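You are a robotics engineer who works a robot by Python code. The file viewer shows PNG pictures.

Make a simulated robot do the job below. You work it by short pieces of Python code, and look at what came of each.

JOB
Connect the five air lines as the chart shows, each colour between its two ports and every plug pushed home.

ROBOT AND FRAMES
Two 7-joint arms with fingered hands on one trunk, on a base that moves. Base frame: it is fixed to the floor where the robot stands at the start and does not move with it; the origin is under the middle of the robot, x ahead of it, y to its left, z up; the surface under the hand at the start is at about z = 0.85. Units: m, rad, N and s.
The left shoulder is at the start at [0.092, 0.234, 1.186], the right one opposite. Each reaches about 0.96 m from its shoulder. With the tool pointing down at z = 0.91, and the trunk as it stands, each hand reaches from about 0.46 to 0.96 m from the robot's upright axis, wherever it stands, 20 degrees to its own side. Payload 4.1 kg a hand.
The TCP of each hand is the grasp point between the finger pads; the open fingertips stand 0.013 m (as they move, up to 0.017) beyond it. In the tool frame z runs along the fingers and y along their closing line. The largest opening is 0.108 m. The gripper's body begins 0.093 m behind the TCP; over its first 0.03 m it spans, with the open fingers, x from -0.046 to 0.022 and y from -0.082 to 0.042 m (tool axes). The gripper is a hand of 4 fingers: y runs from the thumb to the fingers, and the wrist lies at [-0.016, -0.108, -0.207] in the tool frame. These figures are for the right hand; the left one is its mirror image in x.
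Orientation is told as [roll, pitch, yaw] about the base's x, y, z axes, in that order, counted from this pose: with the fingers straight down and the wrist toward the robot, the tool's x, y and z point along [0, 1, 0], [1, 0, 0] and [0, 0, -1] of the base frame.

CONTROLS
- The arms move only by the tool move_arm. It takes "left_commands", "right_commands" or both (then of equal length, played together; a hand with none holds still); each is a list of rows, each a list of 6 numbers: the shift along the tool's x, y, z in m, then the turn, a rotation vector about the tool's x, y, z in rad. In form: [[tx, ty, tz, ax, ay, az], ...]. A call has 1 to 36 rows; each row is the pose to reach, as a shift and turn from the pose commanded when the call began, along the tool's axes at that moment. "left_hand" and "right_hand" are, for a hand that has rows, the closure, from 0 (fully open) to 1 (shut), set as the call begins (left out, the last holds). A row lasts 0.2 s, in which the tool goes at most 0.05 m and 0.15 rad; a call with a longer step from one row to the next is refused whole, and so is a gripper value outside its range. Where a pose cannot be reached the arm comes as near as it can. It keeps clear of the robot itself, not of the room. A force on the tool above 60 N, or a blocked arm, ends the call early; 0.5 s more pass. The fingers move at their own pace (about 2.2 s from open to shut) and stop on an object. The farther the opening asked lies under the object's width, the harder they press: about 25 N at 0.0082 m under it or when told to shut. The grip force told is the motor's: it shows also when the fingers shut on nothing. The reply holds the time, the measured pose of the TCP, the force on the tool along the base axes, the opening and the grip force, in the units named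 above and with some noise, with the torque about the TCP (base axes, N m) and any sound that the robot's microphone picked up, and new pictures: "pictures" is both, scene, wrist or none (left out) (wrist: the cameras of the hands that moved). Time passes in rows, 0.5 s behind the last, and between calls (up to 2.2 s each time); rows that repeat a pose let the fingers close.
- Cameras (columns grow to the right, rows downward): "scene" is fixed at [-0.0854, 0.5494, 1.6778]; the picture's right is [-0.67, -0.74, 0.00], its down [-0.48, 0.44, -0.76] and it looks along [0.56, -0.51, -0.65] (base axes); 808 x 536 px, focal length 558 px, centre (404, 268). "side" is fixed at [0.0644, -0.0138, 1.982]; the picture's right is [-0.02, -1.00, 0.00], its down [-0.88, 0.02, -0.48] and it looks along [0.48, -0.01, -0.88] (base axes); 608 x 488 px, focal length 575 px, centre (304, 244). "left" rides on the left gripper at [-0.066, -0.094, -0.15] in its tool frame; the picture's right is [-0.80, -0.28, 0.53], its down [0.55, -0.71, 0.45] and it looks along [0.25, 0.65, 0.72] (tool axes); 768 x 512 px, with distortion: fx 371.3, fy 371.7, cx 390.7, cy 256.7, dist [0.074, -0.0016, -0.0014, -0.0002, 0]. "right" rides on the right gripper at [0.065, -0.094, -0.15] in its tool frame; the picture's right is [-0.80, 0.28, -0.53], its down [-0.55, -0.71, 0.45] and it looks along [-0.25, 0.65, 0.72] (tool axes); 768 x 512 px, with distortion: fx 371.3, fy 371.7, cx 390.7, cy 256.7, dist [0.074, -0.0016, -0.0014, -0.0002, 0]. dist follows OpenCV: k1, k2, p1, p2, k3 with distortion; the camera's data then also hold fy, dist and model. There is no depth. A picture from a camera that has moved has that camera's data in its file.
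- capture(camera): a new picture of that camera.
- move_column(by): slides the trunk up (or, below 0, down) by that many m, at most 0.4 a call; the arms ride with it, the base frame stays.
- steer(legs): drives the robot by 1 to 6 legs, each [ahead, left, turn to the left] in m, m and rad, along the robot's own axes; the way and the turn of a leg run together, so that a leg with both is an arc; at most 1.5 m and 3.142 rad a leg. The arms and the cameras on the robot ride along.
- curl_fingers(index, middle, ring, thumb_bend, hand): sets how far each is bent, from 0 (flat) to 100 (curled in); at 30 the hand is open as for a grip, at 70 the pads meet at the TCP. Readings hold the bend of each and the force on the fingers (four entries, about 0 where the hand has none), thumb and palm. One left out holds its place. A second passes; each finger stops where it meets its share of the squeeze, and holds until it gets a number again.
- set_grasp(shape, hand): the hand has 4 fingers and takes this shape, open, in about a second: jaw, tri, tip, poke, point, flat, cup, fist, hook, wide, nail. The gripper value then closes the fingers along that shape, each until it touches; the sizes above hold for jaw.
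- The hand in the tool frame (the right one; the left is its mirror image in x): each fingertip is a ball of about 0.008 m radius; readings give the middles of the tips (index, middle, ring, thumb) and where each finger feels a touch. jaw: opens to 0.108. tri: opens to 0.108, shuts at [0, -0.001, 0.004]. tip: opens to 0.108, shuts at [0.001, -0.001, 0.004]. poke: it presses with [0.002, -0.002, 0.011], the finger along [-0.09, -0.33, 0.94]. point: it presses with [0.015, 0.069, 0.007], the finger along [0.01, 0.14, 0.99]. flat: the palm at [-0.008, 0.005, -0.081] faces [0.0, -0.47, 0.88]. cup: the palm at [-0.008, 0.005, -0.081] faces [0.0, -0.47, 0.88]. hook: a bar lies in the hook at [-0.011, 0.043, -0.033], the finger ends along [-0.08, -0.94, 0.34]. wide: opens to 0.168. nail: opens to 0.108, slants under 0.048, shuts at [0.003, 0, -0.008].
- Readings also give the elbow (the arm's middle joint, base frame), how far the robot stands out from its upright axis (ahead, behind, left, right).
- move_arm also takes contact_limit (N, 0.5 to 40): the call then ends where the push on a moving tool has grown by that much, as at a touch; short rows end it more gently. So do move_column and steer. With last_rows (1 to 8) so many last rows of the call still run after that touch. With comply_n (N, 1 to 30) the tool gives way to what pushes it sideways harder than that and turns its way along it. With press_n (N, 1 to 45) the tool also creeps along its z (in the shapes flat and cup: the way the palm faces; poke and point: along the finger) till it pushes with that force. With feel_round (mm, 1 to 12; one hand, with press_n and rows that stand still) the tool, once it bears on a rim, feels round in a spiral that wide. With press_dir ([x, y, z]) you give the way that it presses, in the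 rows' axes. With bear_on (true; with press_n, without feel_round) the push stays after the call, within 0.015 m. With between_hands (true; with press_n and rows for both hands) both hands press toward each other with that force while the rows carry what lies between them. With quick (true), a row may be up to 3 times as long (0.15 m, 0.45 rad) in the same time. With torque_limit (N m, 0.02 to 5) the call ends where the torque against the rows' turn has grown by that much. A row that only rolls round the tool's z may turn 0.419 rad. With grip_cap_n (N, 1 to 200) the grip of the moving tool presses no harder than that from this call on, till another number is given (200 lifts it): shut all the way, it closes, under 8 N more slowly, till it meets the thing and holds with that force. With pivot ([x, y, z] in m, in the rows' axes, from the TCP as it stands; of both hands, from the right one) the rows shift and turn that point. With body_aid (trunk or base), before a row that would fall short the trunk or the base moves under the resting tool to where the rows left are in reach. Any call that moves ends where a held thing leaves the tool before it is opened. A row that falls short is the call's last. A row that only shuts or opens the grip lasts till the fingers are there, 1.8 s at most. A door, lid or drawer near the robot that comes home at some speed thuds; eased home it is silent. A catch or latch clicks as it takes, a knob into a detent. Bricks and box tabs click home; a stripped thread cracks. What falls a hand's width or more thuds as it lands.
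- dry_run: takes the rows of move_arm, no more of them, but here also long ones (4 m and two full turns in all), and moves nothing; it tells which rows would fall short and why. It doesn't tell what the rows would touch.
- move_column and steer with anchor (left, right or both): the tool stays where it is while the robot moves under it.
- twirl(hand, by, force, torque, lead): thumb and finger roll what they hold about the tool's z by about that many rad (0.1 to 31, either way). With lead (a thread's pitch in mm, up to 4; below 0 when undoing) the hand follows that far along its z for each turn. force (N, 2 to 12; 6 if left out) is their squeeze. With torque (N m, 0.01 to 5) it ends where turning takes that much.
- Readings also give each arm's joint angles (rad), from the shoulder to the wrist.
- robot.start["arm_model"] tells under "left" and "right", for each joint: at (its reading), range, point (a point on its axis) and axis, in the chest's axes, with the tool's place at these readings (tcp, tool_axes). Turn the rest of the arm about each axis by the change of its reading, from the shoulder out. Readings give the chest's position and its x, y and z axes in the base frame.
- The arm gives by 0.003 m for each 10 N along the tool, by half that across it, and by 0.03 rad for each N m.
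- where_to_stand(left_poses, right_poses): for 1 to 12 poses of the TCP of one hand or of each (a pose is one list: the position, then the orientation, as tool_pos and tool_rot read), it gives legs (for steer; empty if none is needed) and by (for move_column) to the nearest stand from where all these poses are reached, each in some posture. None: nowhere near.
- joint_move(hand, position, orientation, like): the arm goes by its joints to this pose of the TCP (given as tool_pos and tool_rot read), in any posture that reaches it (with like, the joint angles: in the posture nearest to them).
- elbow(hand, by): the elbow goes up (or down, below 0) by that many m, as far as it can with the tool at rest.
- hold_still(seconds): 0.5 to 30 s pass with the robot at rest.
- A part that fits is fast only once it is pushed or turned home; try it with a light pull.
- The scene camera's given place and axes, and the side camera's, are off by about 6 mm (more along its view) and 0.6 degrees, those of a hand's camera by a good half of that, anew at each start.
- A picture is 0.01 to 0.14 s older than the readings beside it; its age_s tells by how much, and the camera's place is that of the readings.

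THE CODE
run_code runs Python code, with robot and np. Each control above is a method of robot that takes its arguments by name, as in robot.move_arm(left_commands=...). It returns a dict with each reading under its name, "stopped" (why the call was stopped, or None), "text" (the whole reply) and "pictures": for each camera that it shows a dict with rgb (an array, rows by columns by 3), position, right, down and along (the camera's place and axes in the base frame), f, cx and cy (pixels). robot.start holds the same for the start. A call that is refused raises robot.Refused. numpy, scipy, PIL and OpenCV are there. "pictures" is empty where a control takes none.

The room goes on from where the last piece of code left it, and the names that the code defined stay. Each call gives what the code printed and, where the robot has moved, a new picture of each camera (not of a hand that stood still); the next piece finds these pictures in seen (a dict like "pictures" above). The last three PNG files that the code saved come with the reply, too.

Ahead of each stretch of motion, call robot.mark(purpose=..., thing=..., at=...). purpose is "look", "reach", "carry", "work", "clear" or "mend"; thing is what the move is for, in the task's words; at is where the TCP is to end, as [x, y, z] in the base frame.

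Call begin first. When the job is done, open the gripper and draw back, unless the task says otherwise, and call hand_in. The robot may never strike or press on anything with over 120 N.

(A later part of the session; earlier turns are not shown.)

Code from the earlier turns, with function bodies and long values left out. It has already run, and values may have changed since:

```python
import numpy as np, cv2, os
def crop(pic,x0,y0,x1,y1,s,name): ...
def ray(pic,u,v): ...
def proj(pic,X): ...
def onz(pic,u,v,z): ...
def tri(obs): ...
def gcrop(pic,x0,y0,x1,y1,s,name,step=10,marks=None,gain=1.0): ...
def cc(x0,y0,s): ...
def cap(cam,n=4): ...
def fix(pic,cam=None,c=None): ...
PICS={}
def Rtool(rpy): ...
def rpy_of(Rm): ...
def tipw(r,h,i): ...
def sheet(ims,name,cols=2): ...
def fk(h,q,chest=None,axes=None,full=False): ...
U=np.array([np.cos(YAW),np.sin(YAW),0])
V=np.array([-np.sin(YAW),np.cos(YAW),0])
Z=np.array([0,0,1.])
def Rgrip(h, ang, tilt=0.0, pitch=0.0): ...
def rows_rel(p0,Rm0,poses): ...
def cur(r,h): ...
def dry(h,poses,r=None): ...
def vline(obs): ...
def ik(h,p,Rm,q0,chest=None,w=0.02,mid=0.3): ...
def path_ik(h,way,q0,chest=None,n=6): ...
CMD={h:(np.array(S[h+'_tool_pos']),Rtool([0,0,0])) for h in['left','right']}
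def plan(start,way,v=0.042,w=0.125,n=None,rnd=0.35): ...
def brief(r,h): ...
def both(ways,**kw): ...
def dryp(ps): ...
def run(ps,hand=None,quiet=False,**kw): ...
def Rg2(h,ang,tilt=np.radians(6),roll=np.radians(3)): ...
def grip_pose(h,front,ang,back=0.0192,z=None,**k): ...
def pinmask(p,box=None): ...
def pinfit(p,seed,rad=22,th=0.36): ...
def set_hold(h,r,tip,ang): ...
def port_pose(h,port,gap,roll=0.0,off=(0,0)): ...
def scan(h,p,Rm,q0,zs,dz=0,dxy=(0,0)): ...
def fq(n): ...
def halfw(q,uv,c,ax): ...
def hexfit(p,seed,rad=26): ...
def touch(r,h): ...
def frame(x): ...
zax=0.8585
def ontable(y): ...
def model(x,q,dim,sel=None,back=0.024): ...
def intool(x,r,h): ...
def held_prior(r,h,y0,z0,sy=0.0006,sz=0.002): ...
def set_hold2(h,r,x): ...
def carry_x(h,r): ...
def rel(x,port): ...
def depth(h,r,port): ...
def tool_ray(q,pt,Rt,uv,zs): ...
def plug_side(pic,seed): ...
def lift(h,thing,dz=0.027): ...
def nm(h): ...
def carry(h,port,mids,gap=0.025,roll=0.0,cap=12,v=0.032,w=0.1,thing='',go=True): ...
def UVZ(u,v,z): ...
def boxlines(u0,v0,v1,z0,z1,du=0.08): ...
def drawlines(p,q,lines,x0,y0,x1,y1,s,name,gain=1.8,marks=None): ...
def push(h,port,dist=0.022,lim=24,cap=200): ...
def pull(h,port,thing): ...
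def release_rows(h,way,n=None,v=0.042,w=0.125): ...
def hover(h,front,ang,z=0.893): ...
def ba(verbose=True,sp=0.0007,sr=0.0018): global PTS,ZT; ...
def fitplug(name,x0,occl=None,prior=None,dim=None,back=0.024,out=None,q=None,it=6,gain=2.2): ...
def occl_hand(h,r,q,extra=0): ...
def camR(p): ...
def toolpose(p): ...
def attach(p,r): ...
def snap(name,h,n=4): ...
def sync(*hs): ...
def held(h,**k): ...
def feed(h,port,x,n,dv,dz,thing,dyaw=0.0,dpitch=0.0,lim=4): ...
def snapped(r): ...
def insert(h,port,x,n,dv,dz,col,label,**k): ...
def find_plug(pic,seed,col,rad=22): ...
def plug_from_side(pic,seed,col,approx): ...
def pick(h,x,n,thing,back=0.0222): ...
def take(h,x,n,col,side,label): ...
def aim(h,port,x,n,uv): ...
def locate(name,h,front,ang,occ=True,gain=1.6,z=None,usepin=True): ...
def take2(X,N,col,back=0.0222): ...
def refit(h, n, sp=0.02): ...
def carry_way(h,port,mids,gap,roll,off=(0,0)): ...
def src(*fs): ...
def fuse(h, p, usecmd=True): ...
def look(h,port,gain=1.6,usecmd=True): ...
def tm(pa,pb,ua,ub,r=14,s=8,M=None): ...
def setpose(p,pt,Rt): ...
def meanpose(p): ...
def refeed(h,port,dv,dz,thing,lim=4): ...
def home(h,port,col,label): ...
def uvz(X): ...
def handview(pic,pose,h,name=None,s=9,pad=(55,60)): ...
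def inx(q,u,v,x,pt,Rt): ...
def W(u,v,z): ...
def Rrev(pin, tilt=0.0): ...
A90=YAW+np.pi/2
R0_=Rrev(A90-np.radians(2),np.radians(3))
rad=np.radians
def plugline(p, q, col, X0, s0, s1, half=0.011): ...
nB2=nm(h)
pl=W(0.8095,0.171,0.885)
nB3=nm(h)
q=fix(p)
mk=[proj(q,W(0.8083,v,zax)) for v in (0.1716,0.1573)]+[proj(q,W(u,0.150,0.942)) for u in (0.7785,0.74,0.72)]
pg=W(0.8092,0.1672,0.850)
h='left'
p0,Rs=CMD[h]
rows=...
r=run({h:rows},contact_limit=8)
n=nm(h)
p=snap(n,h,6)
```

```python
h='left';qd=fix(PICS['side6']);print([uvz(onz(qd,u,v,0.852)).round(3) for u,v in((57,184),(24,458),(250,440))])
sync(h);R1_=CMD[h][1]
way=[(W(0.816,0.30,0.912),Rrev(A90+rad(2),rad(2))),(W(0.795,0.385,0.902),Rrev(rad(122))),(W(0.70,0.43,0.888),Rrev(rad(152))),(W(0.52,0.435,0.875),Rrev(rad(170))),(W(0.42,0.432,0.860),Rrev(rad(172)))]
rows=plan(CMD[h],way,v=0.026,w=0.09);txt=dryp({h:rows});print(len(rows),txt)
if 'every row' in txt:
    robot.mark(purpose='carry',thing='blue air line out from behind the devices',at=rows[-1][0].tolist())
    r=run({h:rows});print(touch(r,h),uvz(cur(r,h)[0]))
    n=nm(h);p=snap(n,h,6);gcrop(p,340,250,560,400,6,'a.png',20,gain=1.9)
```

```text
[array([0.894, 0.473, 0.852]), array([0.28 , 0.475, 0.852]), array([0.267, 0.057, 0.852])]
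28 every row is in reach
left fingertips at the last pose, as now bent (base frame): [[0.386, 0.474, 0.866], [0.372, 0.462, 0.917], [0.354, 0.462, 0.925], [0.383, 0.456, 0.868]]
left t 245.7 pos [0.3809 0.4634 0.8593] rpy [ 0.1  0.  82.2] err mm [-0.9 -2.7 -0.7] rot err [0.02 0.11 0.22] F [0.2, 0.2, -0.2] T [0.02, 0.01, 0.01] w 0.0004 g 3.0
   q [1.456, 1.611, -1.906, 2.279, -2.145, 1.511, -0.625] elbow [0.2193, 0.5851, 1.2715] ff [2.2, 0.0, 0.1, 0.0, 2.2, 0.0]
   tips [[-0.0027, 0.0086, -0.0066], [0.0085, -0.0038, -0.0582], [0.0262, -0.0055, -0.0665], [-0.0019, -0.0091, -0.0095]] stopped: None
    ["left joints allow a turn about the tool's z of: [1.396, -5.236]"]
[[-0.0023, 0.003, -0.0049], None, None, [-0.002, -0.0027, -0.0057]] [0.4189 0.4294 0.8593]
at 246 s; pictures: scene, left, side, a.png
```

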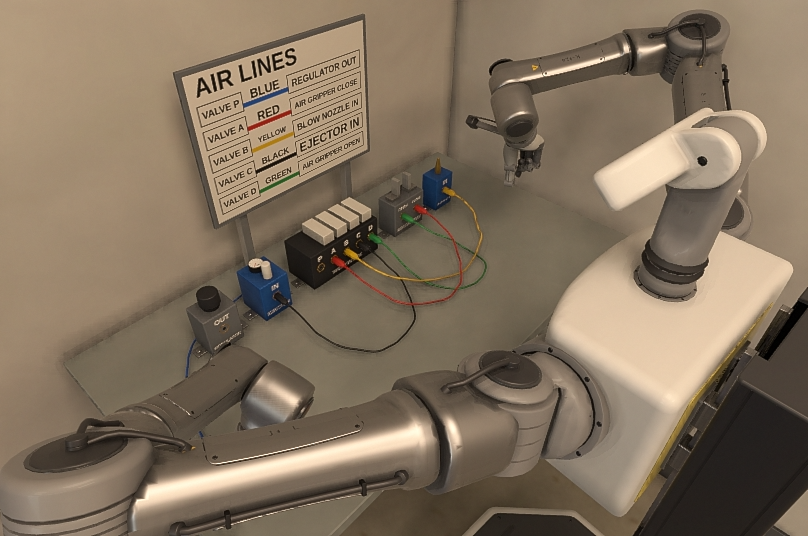

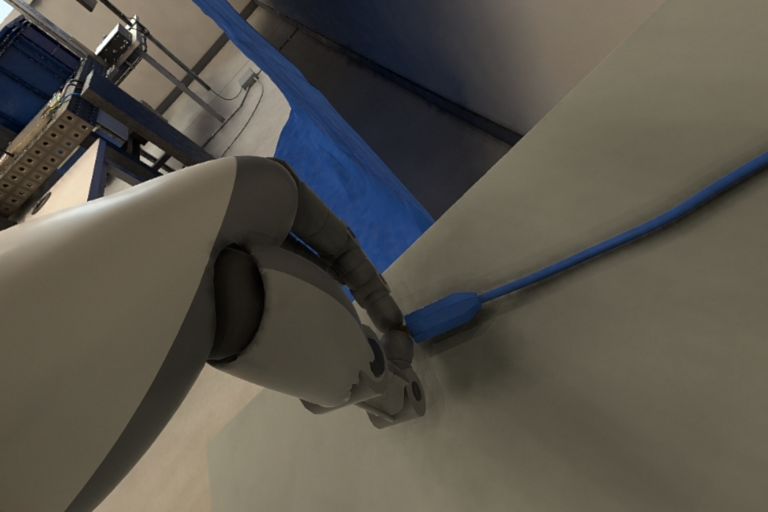

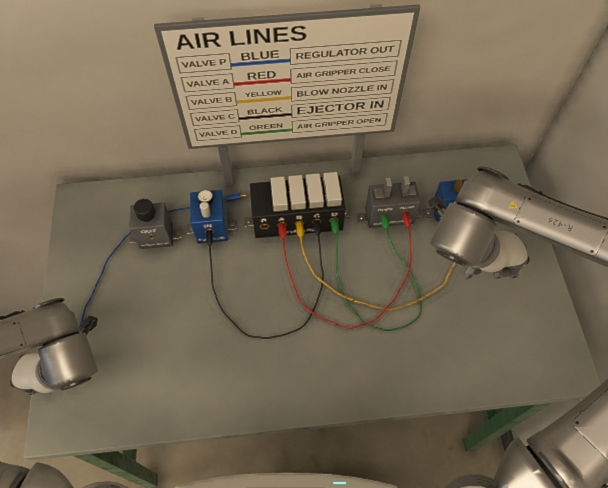

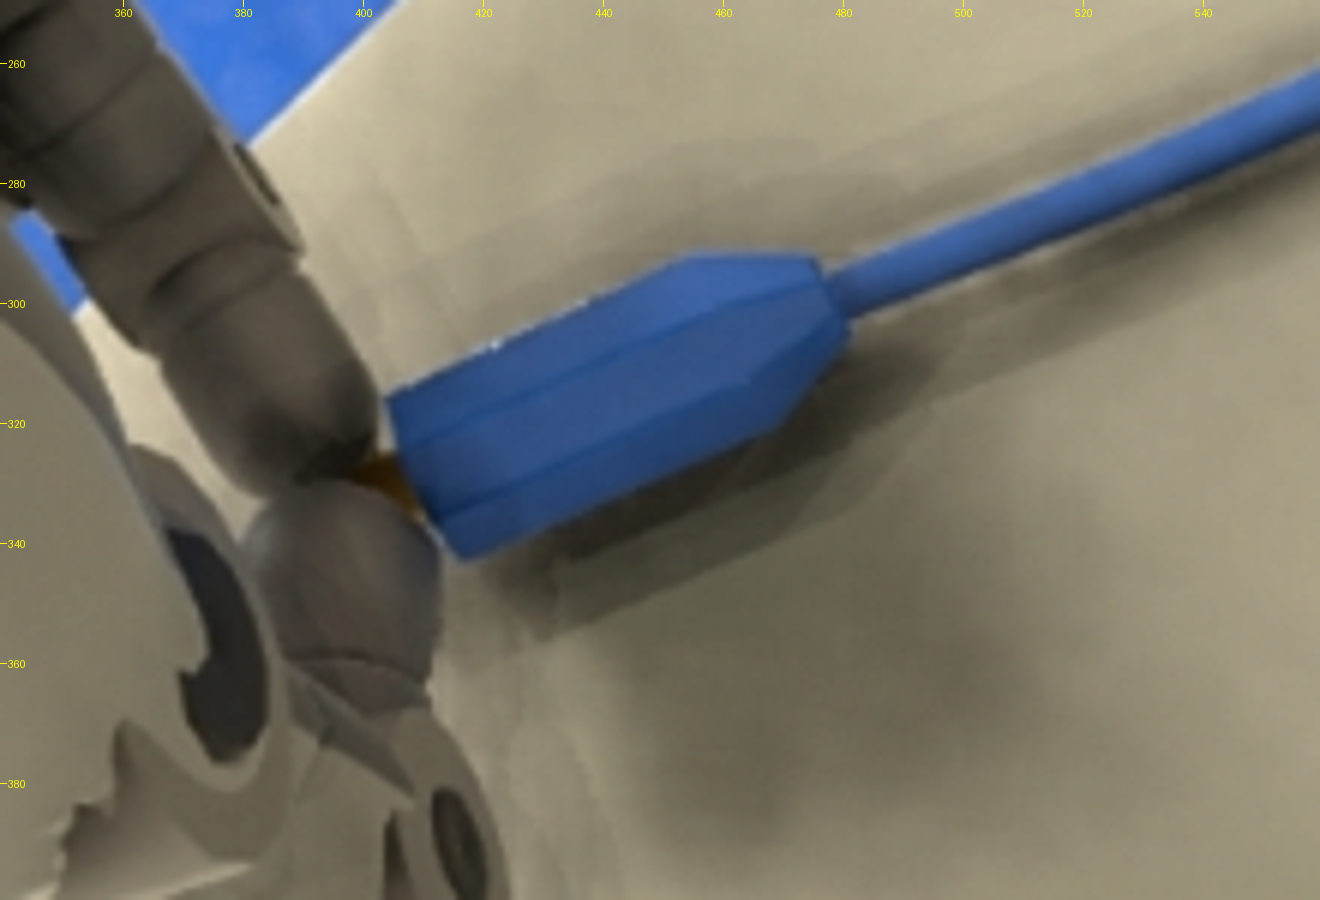

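```python
h='left';sync(h)
A3=lambda *a:np.array(a,float)
way=[(A3(0.35,0.425,0.868),Rrev(rad(212))),(A3(0.365,0.335,0.868),Rrev(rad(258))),(A3(0.425,0.255,0.859),Rrev(rad(292)))]
rows=plan(CMD[h],way,v=0.026,w=0.125);print(len(rows),dryp({h:rows}))
pe,Re=rows[-1]
for pin in (290,275,260):
    av=A3(np.cos(rad(pin)),np.sin(rad(pin)),0);pp=pe-av*0.031
    turn=[(A3(*pe[:2],0.90),Re)]+[(A3(*(pe+(pp-pe)*s)[:2],0.90),Rrev(rad(292+(pin-180-292)*s))) for s in (0.33,0.66,1)]+[(A3(*pp[:2],0.851),Rgrip(h,rad(pin)))]
    up=[(A3(0.37,0.36,0.98),Rgrip(h,rad(285))),(A3(0.34,0.41,1.15),Rgrip(h,rad(290))),(A3(0.35,0.39,1.32),Rgrip(h,rad(295))),(A3(0.40,0.22,1.25),Rgrip(h,rad(315))),(A3(0.48,0.08,1.06),Rgrip(h,rad(345))),(A3(0.61,0.05,0.895),Rgrip(h,rad(365)))]
    print(pin,dryp({h:way+turn}).split('\n')[0]);print(pin,dryp({h:way+turn+up}).split('\n')[0])
print([(j['range']) for j in robot.start['arm_model']['left']['joints']] if 'joints' in robot.start['arm_model']['left'] else robot.start['arm_model']['left'].keys())
```

```text
19 every row is in reach
left fingertips at the last pose, as now bent (base frame): [[0.418, 0.256, 0.866], [0.433, 0.249, 0.917], [0.442, 0.233, 0.925], [0.434, 0.261, 0.868]]
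290 left hand would fall short: row 7 (row 7: joint 4 at its end (1 is at the shoulder); short by 0.003 m and 0.14 rad; another posture of the arm reaches the last pose; with body_aid the robot looks for a place from which the rows are in reach)
290 left hand would fall short: row 7, 9, 10, 11, 12 (row 7: joint 4 at its end (1 is at the shoulder); short by 0.003 m and 0.14 rad; another posture of the arm reaches the last pose; with body_aid the robot looks for a place from which the rows are in reach)
275 left hand would fall short: row 7 (row 7: joint 4 at its end (1 is at the shoulder); short by 0.003 m and 0.262 rad; another posture of the arm reaches the last pose; with body_aid the robot looks for a place from which the rows are in reach)
275 left hand would fall short: row 7, 9, 10, 13, 14 (row 7: joint 4 at its end (1 is at the shoulder); short by 0.003 m and 0.262 rad; another posture of the arm reaches the last pose; with body_aid the robot looks for a place from which the rows are in reach)
260 every row is in reach
260 left hand would fall short: row 13, 14 (row 13: joint 2 at its end (1 is at the shoulder); short by 0.209 m and 0.436 rad; another posture of the arm reaches the last pose; with body_aid the robot looks for a place from which the rows are in reach)
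dict_keys(['at', 'range', 'point', 'axis', 'slides', 'tcp', 'tool_axes'])
at 246 s; pictures: scene, side
```

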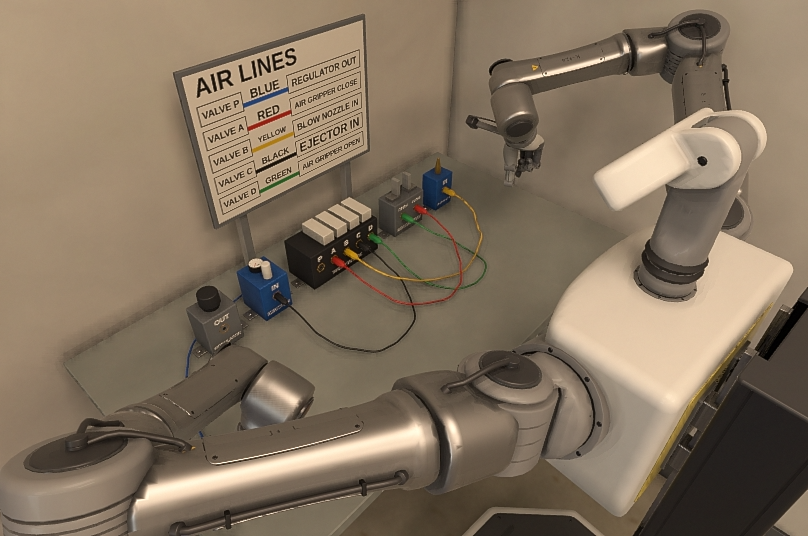

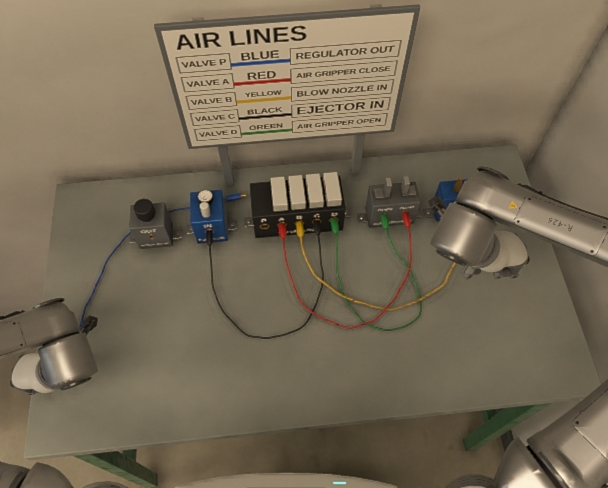

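```python
way=[(A3(0.365,0.425,0.868),Rrev(rad(214))),(A3(0.41,0.33,0.868),Rrev(rad(264))),(A3(0.495,0.25,0.859),Rrev(rad(296)))]
rows=plan(CMD[h],way,v=0.026,w=0.125);print(len(rows),dryp({h:rows}))
pe,Re=rows[-1]
for pin in (296,280,262):
    av=A3(np.cos(rad(pin)),np.sin(rad(pin)),0);pp=pe-av*0.031
    turn=[(A3(*pe[:2],0.895),Re)]+[(A3(*(pe+(pp-pe)*s)[:2],0.895),Rrev(rad(296+(pin-180-296)*s))) for s in (0.33,0.66,1)]+[(A3(*pp[:2],0.851),Rgrip(h,rad(pin)))]
    up=[(A3(0.44,0.39,0.97),Rgrip(h,rad(305))),(A3(0.40,0.45,1.15),Rgrip(h,rad(318))),(A3(0.39,0.43,1.31),Rgrip(h,rad(328))),(A3(0.44,0.28,1.27),Rgrip(h,rad(338))),(A3(0.52,0.12,1.08),Rgrip(h,rad(352))),(A3(0.61,0.05,0.895),Rgrip(h,rad(365)))]
    print(pin,dryp({h:way+turn+up}).split('\n')[0])
print(robot.start['arm_model']['left']['range'])
```

```text
19 every row is in reach
left fingertips at the last pose, as now bent (base frame): [[0.488, 0.25, 0.866], [0.504, 0.245, 0.917], [0.513, 0.229, 0.925], [0.503, 0.257, 0.868]]
296 left hand would fall short: row 11 (row 11: joint 1, 6 at its end (1 is at the shoulder); short by 0.011 m and 0.017 rad; another posture of the arm reaches the last pose; with body_aid the robot looks for a place from which the rows are in reach)
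280 left hand would fall short: row 11 (row 11: joint 1, 6 at its end (1 is at the shoulder); short by 0.011 m and 0.017 rad; another posture of the arm reaches the last pose; with body_aid the robot looks for a place from which the rows are in reach)
262 left hand would fall short: row 11 (row 11: joint 1, 6 at its end (1 is at the shoulder); short by 0.011 m and 0.017 rad; another posture of the arm reaches the last pose; with body_aid the robot looks for a place from which the rows are in reach)
[[-1.15192, 2.96706], [-0.40143, 2.56563], [-2.56563, 2.56563], [0.03491, 2.51327], [-2.86234, 2.86234], [-2.00713, 2.00713], [-3.00197, 3.00197]]
at 246 s; pictures: scene, side
```

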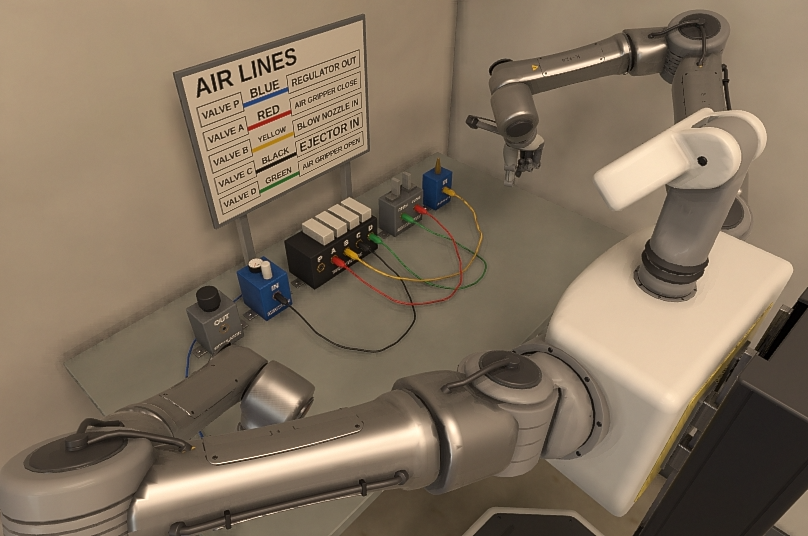

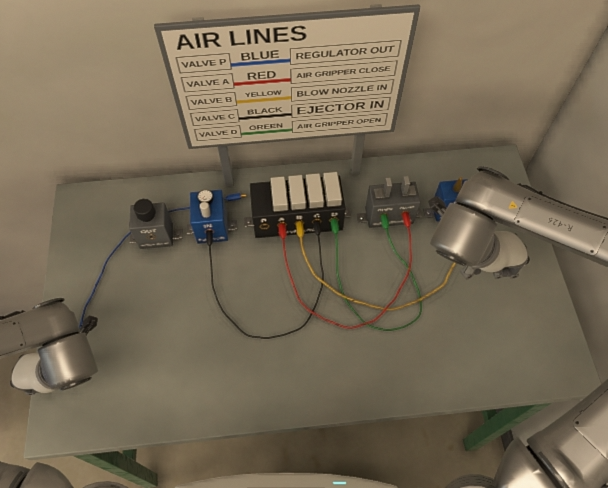

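```python
way=[(A3(0.36,0.42,0.868),Rrev(rad(213))),(A3(0.40,0.322,0.868),Rrev(rad(261))),(A3(0.485,0.24,0.8585),Rrev(rad(291)))]
rows=plan(CMD[h],way,v=0.026,w=0.125);pe,Re=rows[-1]
robot.mark(purpose='carry',thing='blue air line, plug laid in the free area to be gripped by its body',at=[0.485,0.24,0.852])
r=run({h:rows});print(touch(r,h))
n=nm(h);p=snap(n,h,6);gcrop(p,340,250,560,400,6,'a.png',20,gain=1.9)
```

```text
left t 250.0 pos [0.486  0.2407 0.858 ] rpy [  -0.2   -0.1 -159.1] err mm [ 1.   0.7 -0.5] rot err [ 0.12  0.17 -0.05] F [0.0, -0.3, -0.3] T [0.02, -0.01, 0.01] w 0.0002 g 2.6
   q [1.342, 1.073, -1.7, 1.571, -0.939, 1.419, 0.918] elbow [0.3785, 0.4898, 1.1959] ff [3.4, 0.0, 0.0, 0.0, 3.2, 0.1]
   tips [[-0.0031, 0.007, -0.007], [0.0086, -0.0033, -0.0627], [0.0272, -0.0052, -0.0698], [-0.0023, -0.0074, -0.0089]] stopped: None
    ["left joints allow a turn about the tool's z of: [4.887, -1.745]"]
[[0.0, 0.0025, -0.0014], None, None, [0.0025, -0.0015, -0.0011]]
at 250 s; pictures: scene, left, side, a.png
```

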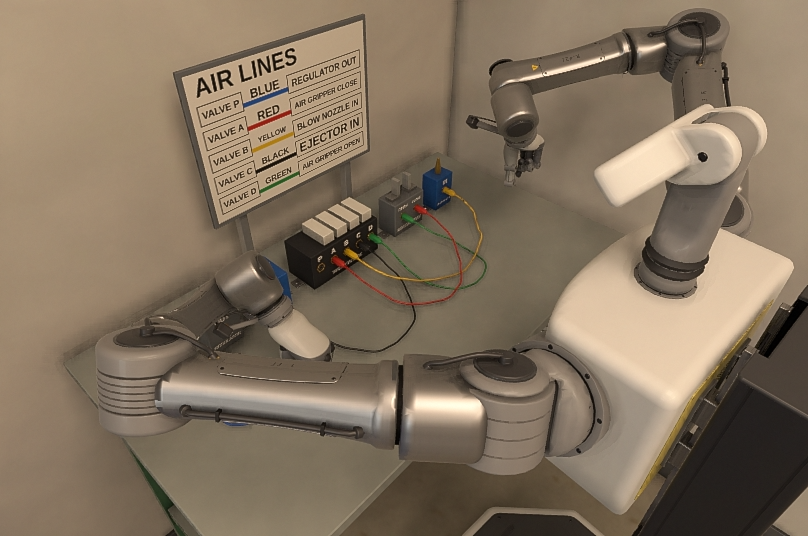

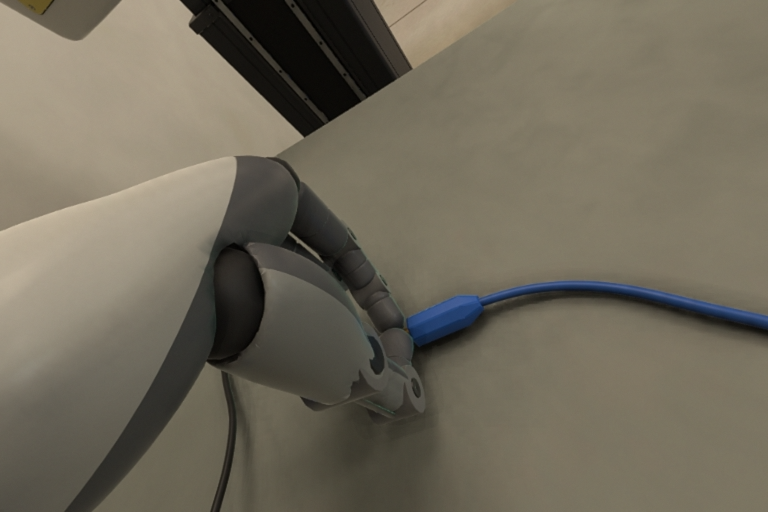

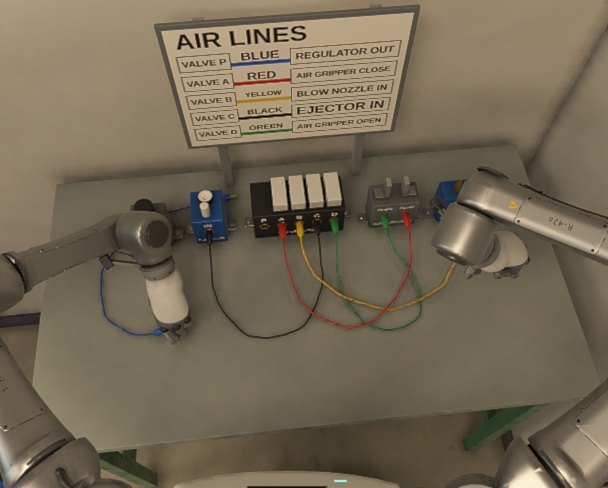

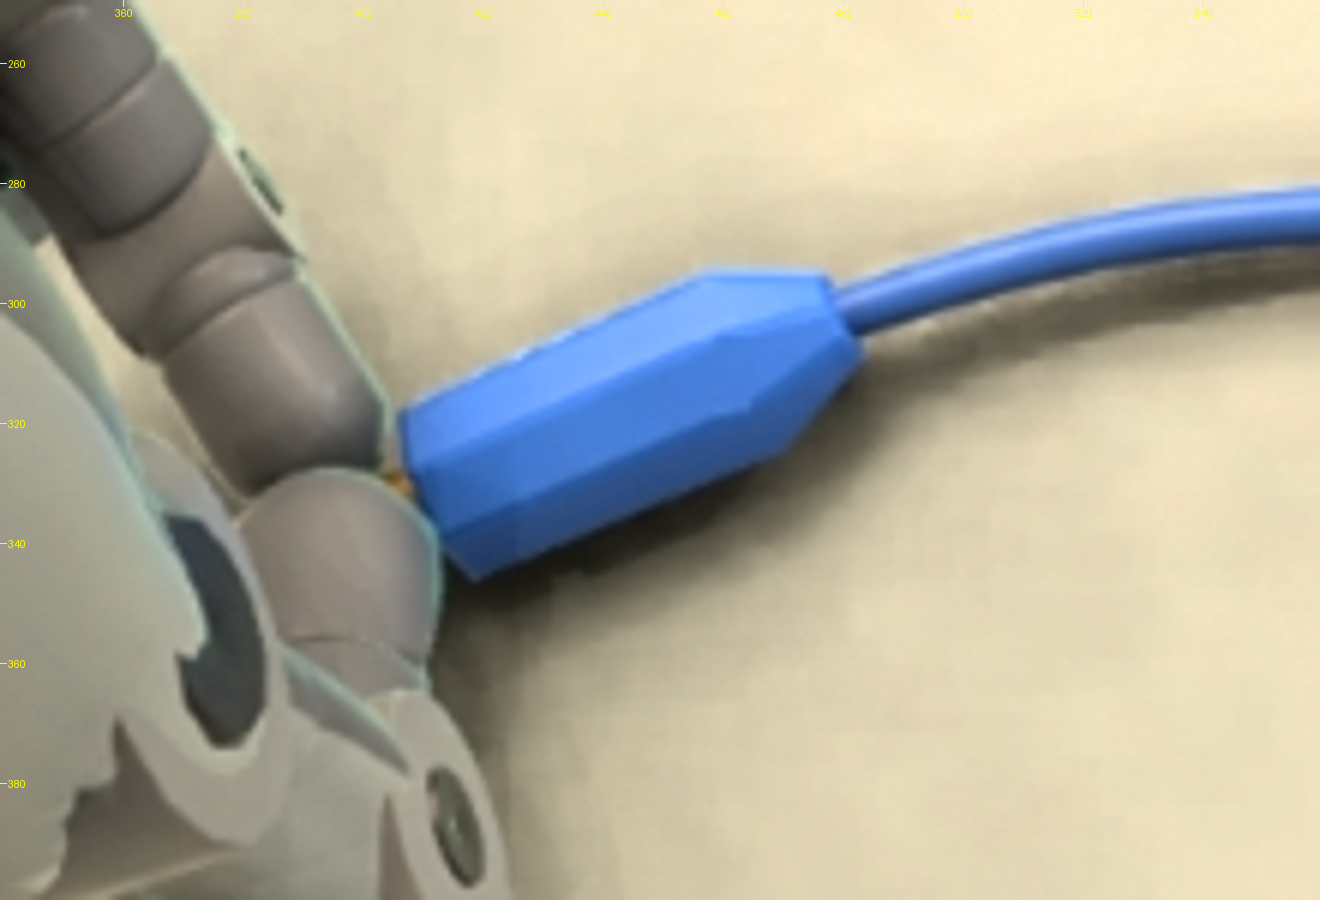

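```python
h='left';sync(h);p0,Rs=CMD[h]
head=[(p0,Rs),(p0+Z*0.002,Rs),(p0+Z*0.012,Rs)]
way=[(p0+Z*0.035+A3(-0.005,0.008,0),Rrev(rad(270))),(A3(0.47,0.262,0.90),Rrev(rad(170)))]
rows=head+plan(head[-1],way,v=0.02,w=0.14);print(len(rows),dryp({h:rows}))
robot.mark(purpose='reach',thing='blue air line, plug for VALVE P',at=[0.47,0.27,0.893])
r=run({h:rows},hand={h:0.77})
n=nm(h);p=snap(n,h,6)
```

```text
20 every row is in reach
left fingertips at the last pose, as now bent (base frame): [[0.474, 0.269, 0.907], [0.46, 0.261, 0.962], [0.442, 0.262, 0.97], [0.47, 0.254, 0.909]]
left t 255.9 pos [0.4702 0.2623 0.8999] rpy [-0.1 -0.1 80.2] err mm [ 0.2  0.3 -0.1] rot err [ 0.1  -0.08  0.21] F [0.1, 0.6, -0.2] T [0.02, -0.01, -0.03] w 0.0254 g 0.0
   q [1.639, 1.016, -1.794, 2.093, -1.785, 1.703, -0.344] elbow [0.4014, 0.4451, 1.2721] ff [0.0, 0.0, 0.0, 0.0, 0.0, 0.0]
   tips [[-0.0008, 0.0208, -0.007], [0.0089, -0.0051, -0.0507], [0.0274, -0.0069, -0.0596], [0.0002, -0.0207, -0.0093]] stopped: None
    ["left joints allow a turn about the tool's z of: [2.094, -3.84]"]
at 256 s; pictures: scene, left, side
```

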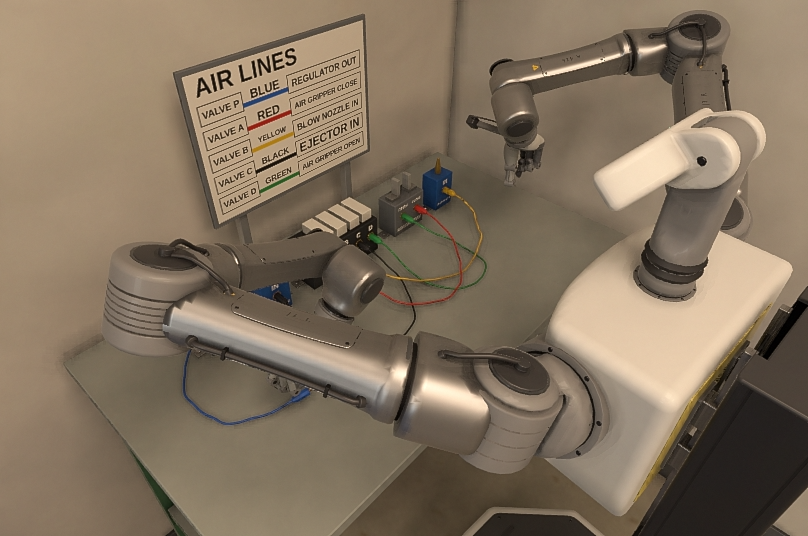

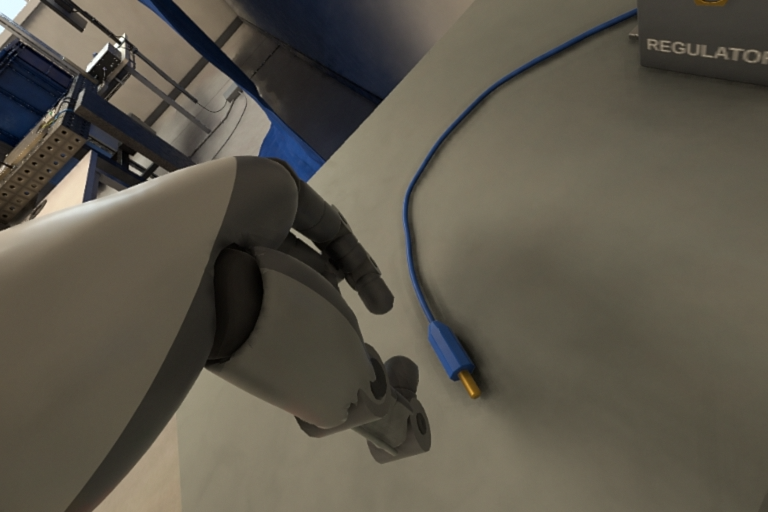

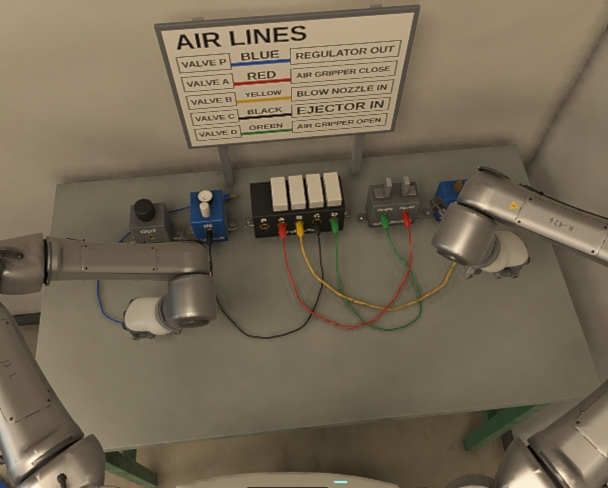

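```python
h='left';fuse(h,PICS[n]);q=fix(PICS[n])
fr=onz(q,461.5,372,zax);tp=onz(q,476,396,zax);ang=np.arctan2(*(tp-fr)[[1,0]])
xL,im=locate(n,h,fr,ang,usepin=False);im.save('b.png')
CMD[h]=cur(PICS[n]['r'],h)
pH,RH=hover(h,xL[:3],xL[3],z=0.885)
rows=plan(CMD[h],[(pH,RH)],w=0.135);txt=dryp({h:rows});print(len(rows),txt)
if 'every row' in txt:
    robot.mark(purpose='reach',thing='blue air line, plug for VALVE P',at=pH.tolist())
    r=run({h:rows})
    nL=nm(h);p=snap(nL,h,6);fuse(h,p);xL,im=locate(nL,h,xL[:3],xL[3],usepin=False);im.save('a.png')
```

```text
poses mm [[0.8, 0.8, -0.2], [-0.3, -0.3, 0.0], [-0.5, -0.6, 0.1]]
L76 front [0.4791 0.2489 0.8585] yaw/pitch/roll [-92.5  -0.    3. ] sd [0.1 0.1 0.1] [0.3 0.2 1.1] n 121 rms 0.6
in tool (array([-0.0108, -0.0121,  0.0413]), array([-0.1271, -0.9919, -0.0024]))
13 every row is in reach
left fingertips at the last pose, as now bent (base frame): [[0.5, 0.269, 0.892], [0.476, 0.281, 0.936], [0.473, 0.299, 0.945], [0.458, 0.272, 0.894]]
left t 259.1 pos [0.4781 0.272  0.8851] rpy [-0.1 -0.1 -2.6] err mm [-2.   0.9  0.1] rot err [-0.06 -0.11 -0.12] F [0.6, -0.2, 0.2] T [0.01, -0.02, 0.01] w 0.0254 g 0.2
   q [1.745, 1.391, -2.028, 2.349, -2.417, 0.904, -1.496] elbow [0.2924, 0.5399, 1.3067] ff [0.1, 0.0, 0.0, 0.1, 0.0, 0.0]
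   tips [[-0.0008, 0.0208, -0.007], [0.0089, -0.0051, -0.0507], [0.0274, -0.0069, -0.0596], [0.0002, -0.0207, -0.0093]] stopped: None
    ["left joints allow a turn about the tool's z of: [0.698, -5.411]"]
poses mm [[1.0, -0.4, -0.9], [-1.5, 0.6, 0.5], [0.5, -0.2, 0.4]]
L77 front [0.4793 0.2498 0.8586] yaw/pitch/roll [-92.6  -0.    1.3] sd [0.1 0.1 0.1] [0.4 0.2 1. ] n 116 rms 0.62
in tool (array([-0.0216,  0.0007,  0.0261]), array([-1.    ,  0.0014,  0.0013]))
at 259 s; pictures: scene, left, side, b.png, a.png
```

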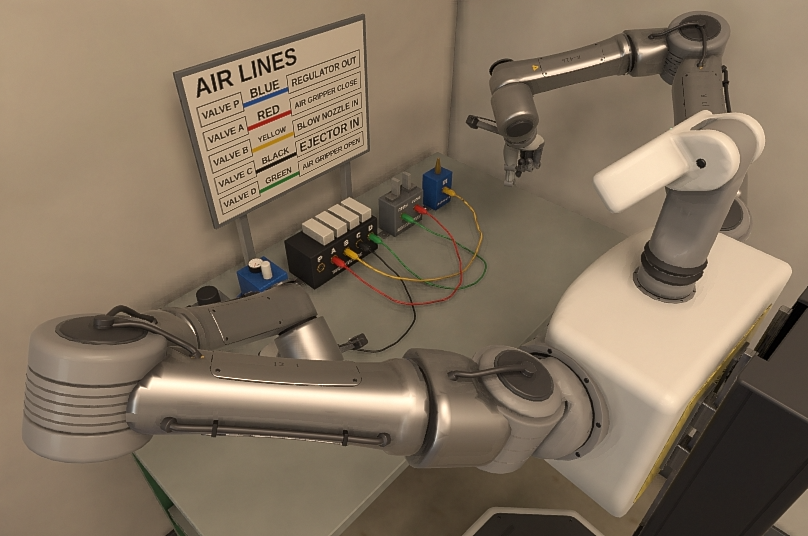

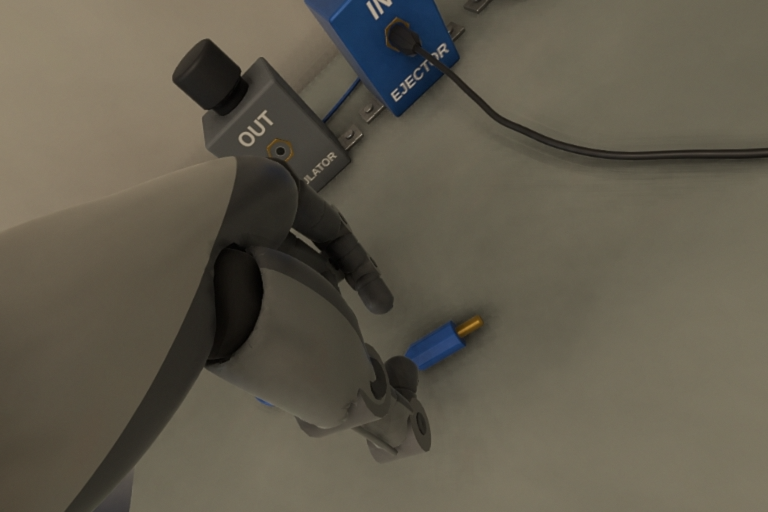

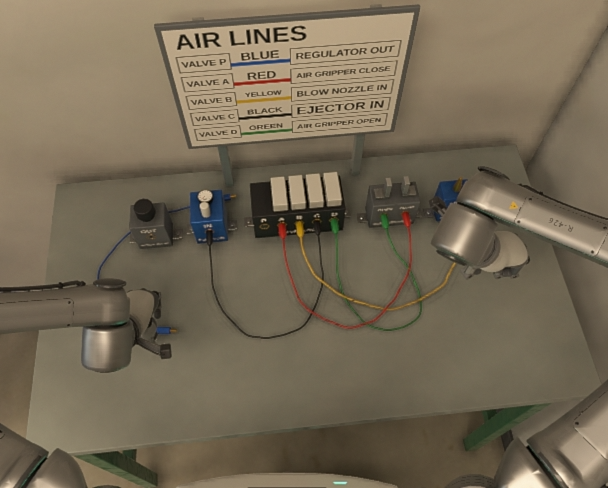

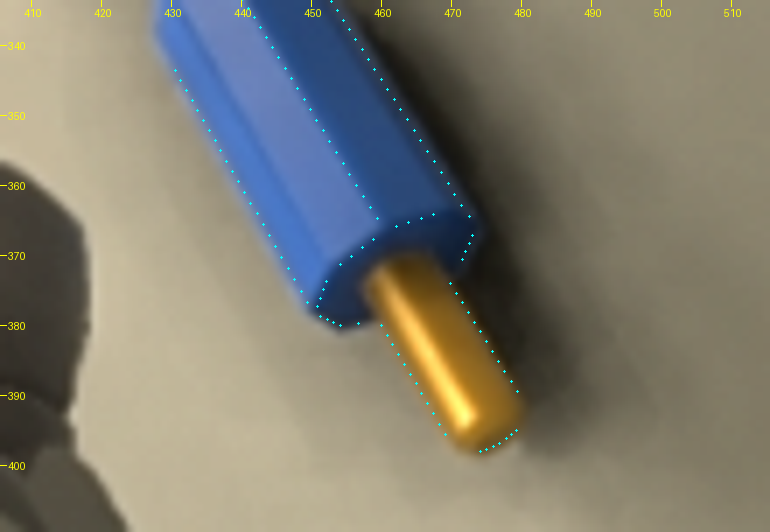

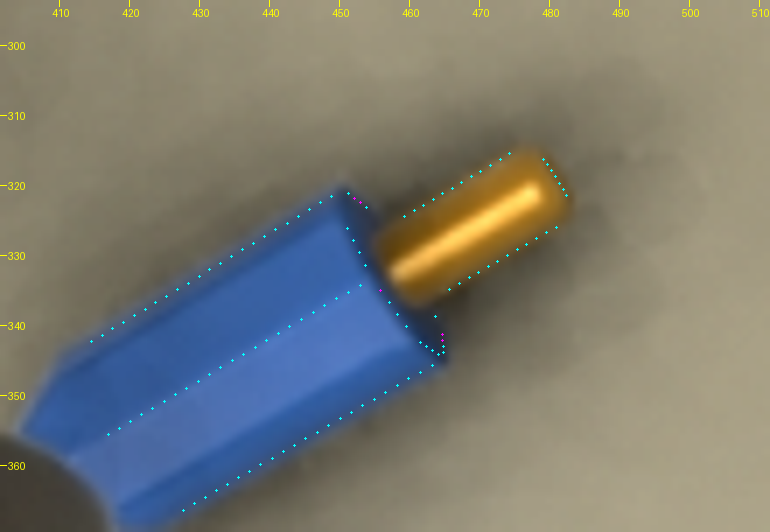

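```python
h='left'
r=pick(h,xL,nL,'blue air line, plug for VALVE P',back=0.0218)
r=lift(h,'blue air line plug to VALVE P')
nL=nm(h);p=snap(nL,h,6);fuse(h,p);xL,im=refit(h,nL);set_hold2(h,p['r'],xL);im.save('b.png')
sync(h)
pf,Rf=port_pose(h,'P',0.05,-0.23,off=(-0.001,0.0015))
for t in (20,35):
    up=[(A3(0.45,0.38,0.97),Rgrip(h,rad(290),rad(t*0.2))),(A3(0.40,0.45,1.15),Rgrip(h,rad(312),rad(t*0.7))),(A3(0.39,0.43,1.32),Rgrip(h,rad(326),rad(t)))]
    dn=[(A3(0.44,0.28,1.28),Rgrip(h,rad(338),rad(t))),(A3(0.52,0.12,1.08),Rgrip(h,rad(352),rad(t*0.5))),(pf,Rf)]
    print(t,dryp({h:up+dn}).split('\n')[0])
```

```text
left t 261.3 pos [0.4817 0.2722 0.8497] rpy [-0.1 -0.1 -2.6] err mm [ 0.2  0.7 -0.3] rot err [-0.06 -0.11 -0.02] F [0.6, -0.1, 1.8] T [0.0, -0.05, 0.01] w 0.0256 g 0.0
   q [1.649, 1.333, -2.023, 2.323, -2.532, 0.913, -1.414] elbow [0.3112, 0.531, 1.2861] ff [2.0, 0.1, 0.0, 0.0, 0.0, 0.0]
   tips [[-0.0024, 0.0195, -0.0087], [0.0089, -0.0051, -0.0507], [0.0274, -0.0069, -0.0596], [0.0002, -0.0207, -0.0093]] stopped: None
    ["left joints allow a turn about the tool's z of: [1.047, -5.411]"]
left t 263.4 pos [0.4815 0.2721 0.8495] rpy [ 0.1 -0.2 -2.5] err mm [0. 0. 0.] rot err [ 0.1  -0.23  0.09] F [0.1, 0.8, 2.6] T [0.0, -0.06, 0.0] w 0.0097 g 4.8
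   q [1.649, 1.332, -2.023, 2.325, -2.532, 0.915, -1.412] elbow [0.3112, 0.531, 1.2861] ff [7.3, 0.0, 0.0, 0.0, 4.4, 0.1]
   tips [[-0.0038, 0.0136, -0.008], [0.009, -0.0026, -0.0612], [0.0268, -0.0062, -0.0694], [-0.0023, -0.0117, -0.0087]] stopped: None
    ["left joints allow a turn about the tool's z of: [1.047, -5.236]"]
[[-0.004, 0.0087, -0.0046], None, None, [-0.0018, -0.0058, -0.0079]]
left t 264.7 pos [0.4815 0.2726 0.8768] rpy [-0.1 -0.2 -2.6] err mm [0.  0.5 0.3] rot err [-0.17  0.06 -0.12] F [0.1, -0.7, -0.2] T [0.02, -0.01, 0.02] w 0.0097 g 5.2
   q [1.719, 1.374, -2.028, 2.337, -2.443, 0.902, -1.478] elbow [0.2975, 0.5361, 1.3032] ff [4.0, 0.0, 0.1, 0.0, 3.9, 0.0]
   tips [[-0.0035, 0.0145, -0.0075], [0.009, -0.0026, -0.0612], [0.0267, -0.005, -0.0685], [-0.0023, -0.0117, -0.0087]] stopped: None
    ["left joints allow a turn about the tool's z of: [0.698, -5.411]"]
[[-0.0023, 0.008, -0.0082], None, None, [-0.0023, -0.0061, -0.0082]]
poses mm [[0.8, 0.3, 0.3], [-0.4, 0.1, -0.0], [-0.4, -0.4, -0.3]]
L78 front [0.4794 0.2498 0.8862] yaw/pitch/roll [-95.1   3.   -3.9] sd [0.4 0.2 0.6] [0.8 1.2 1. ] n 104 rms 0.52 z0 -0.0082
in tool (array([-0.0228, -0.0014, -0.0094]), array([-0.9976, -0.0454, -0.0514]), array([-0.002 , -0.0005, -0.0083]), np.float64(0.0208871709527302))
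hold tip [-0.0368 -0.0021 -0.0101] ax [-0.9976 -0.0454 -0.0514]
20 every row is in reach
35 every row is in reach
at 265 s; pictures: scene, left, side, b.png
```

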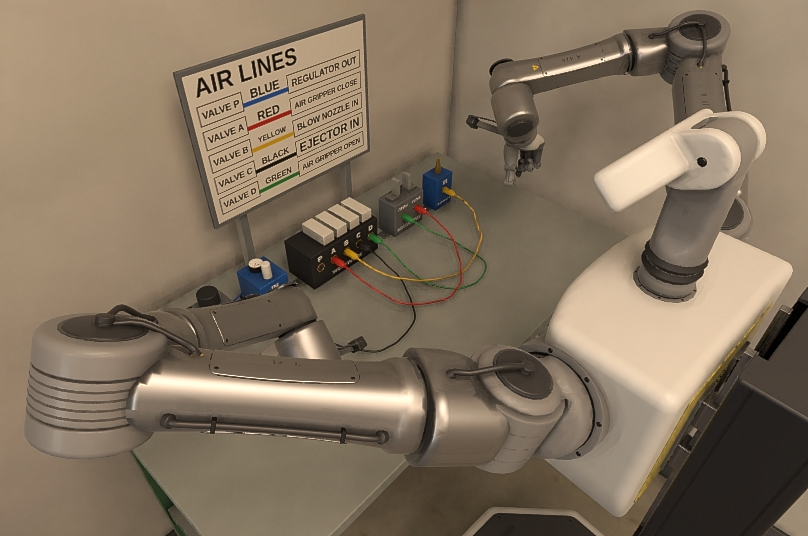

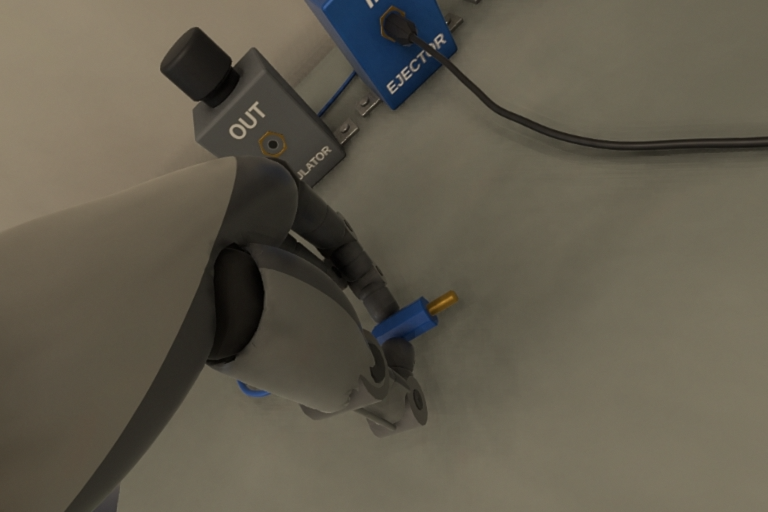

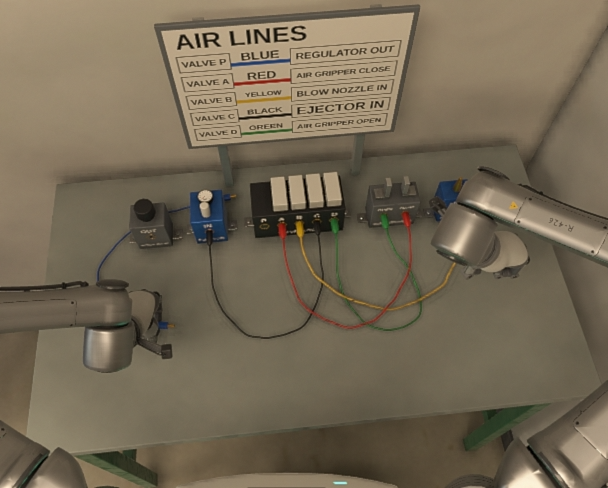

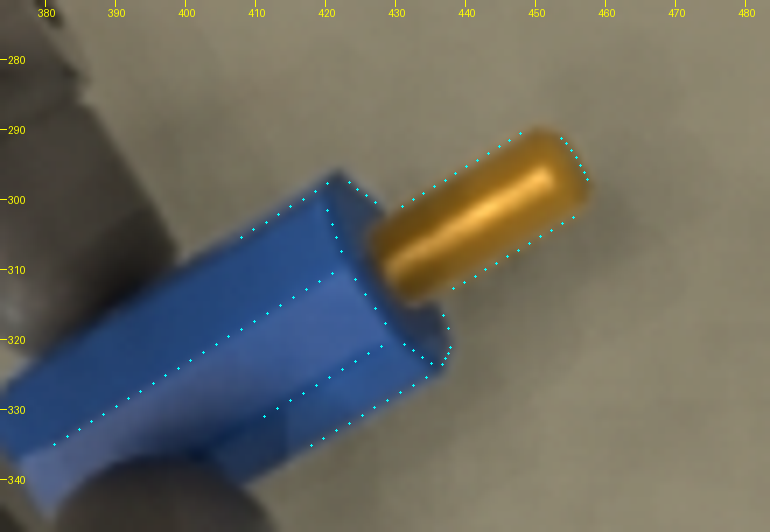

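```python
t=30
up=[(A3(0.455,0.35,0.98),Rgrip(h,rad(286),rad(t*0.2))),(A3(0.405,0.44,1.13),Rgrip(h,rad(308),rad(t*0.7))),(A3(0.385,0.45,1.25),Rgrip(h,rad(320),rad(t)))]
rows=plan(CMD[h],up,v=0.028,w=0.1);txt=dryp({h:rows});print(len(rows),txt)
if 'every row' in txt:
    robot.mark(purpose='carry',thing='blue air line, far end drawn out from behind the regulator',at=rows[-1][0].tolist())
    r=run({h:rows},hand={h:1.0},grip_cap_n=12);print(touch(r,h))
```

```text
18 every row is in reach
left fingertips at the last pose, as now bent (base frame): [[0.394, 0.461, 1.257], [0.354, 0.472, 1.298], [0.338, 0.483, 1.296], [0.375, 0.442, 1.259]]
left t 269.4 pos [0.3873 0.4489 1.2505] rpy [-29.9   0.   50. ] err mm [ 2.3 -1.1  0.5] rot err [0.1  0.11 0.02] F [-0.4, 0.4, -0.3] T [0.01, 0.01, -0.01] w 0.0107 g 11.6
   q [2.257, 2.257, -1.478, 2.157, -1.529, 1.567, -1.763] elbow [-0.0025, 0.5979, 1.2413] ff [9.8, 0.1, 0.0, 0.0, 9.8, 0.0]
   tips [[-0.0023, 0.0135, -0.0082], [0.0089, -0.0027, -0.0633], [0.0275, -0.0038, -0.071], [-0.0023, -0.0117, -0.0087]] stopped: None
    ["left joints allow a turn about the tool's z of: [1.047, -0.873]"]
[[-0.0018, 0.0077, -0.0086], None, None, [-0.002, -0.0061, -0.0088]]
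at 269 s; pictures: scene, left, side
```

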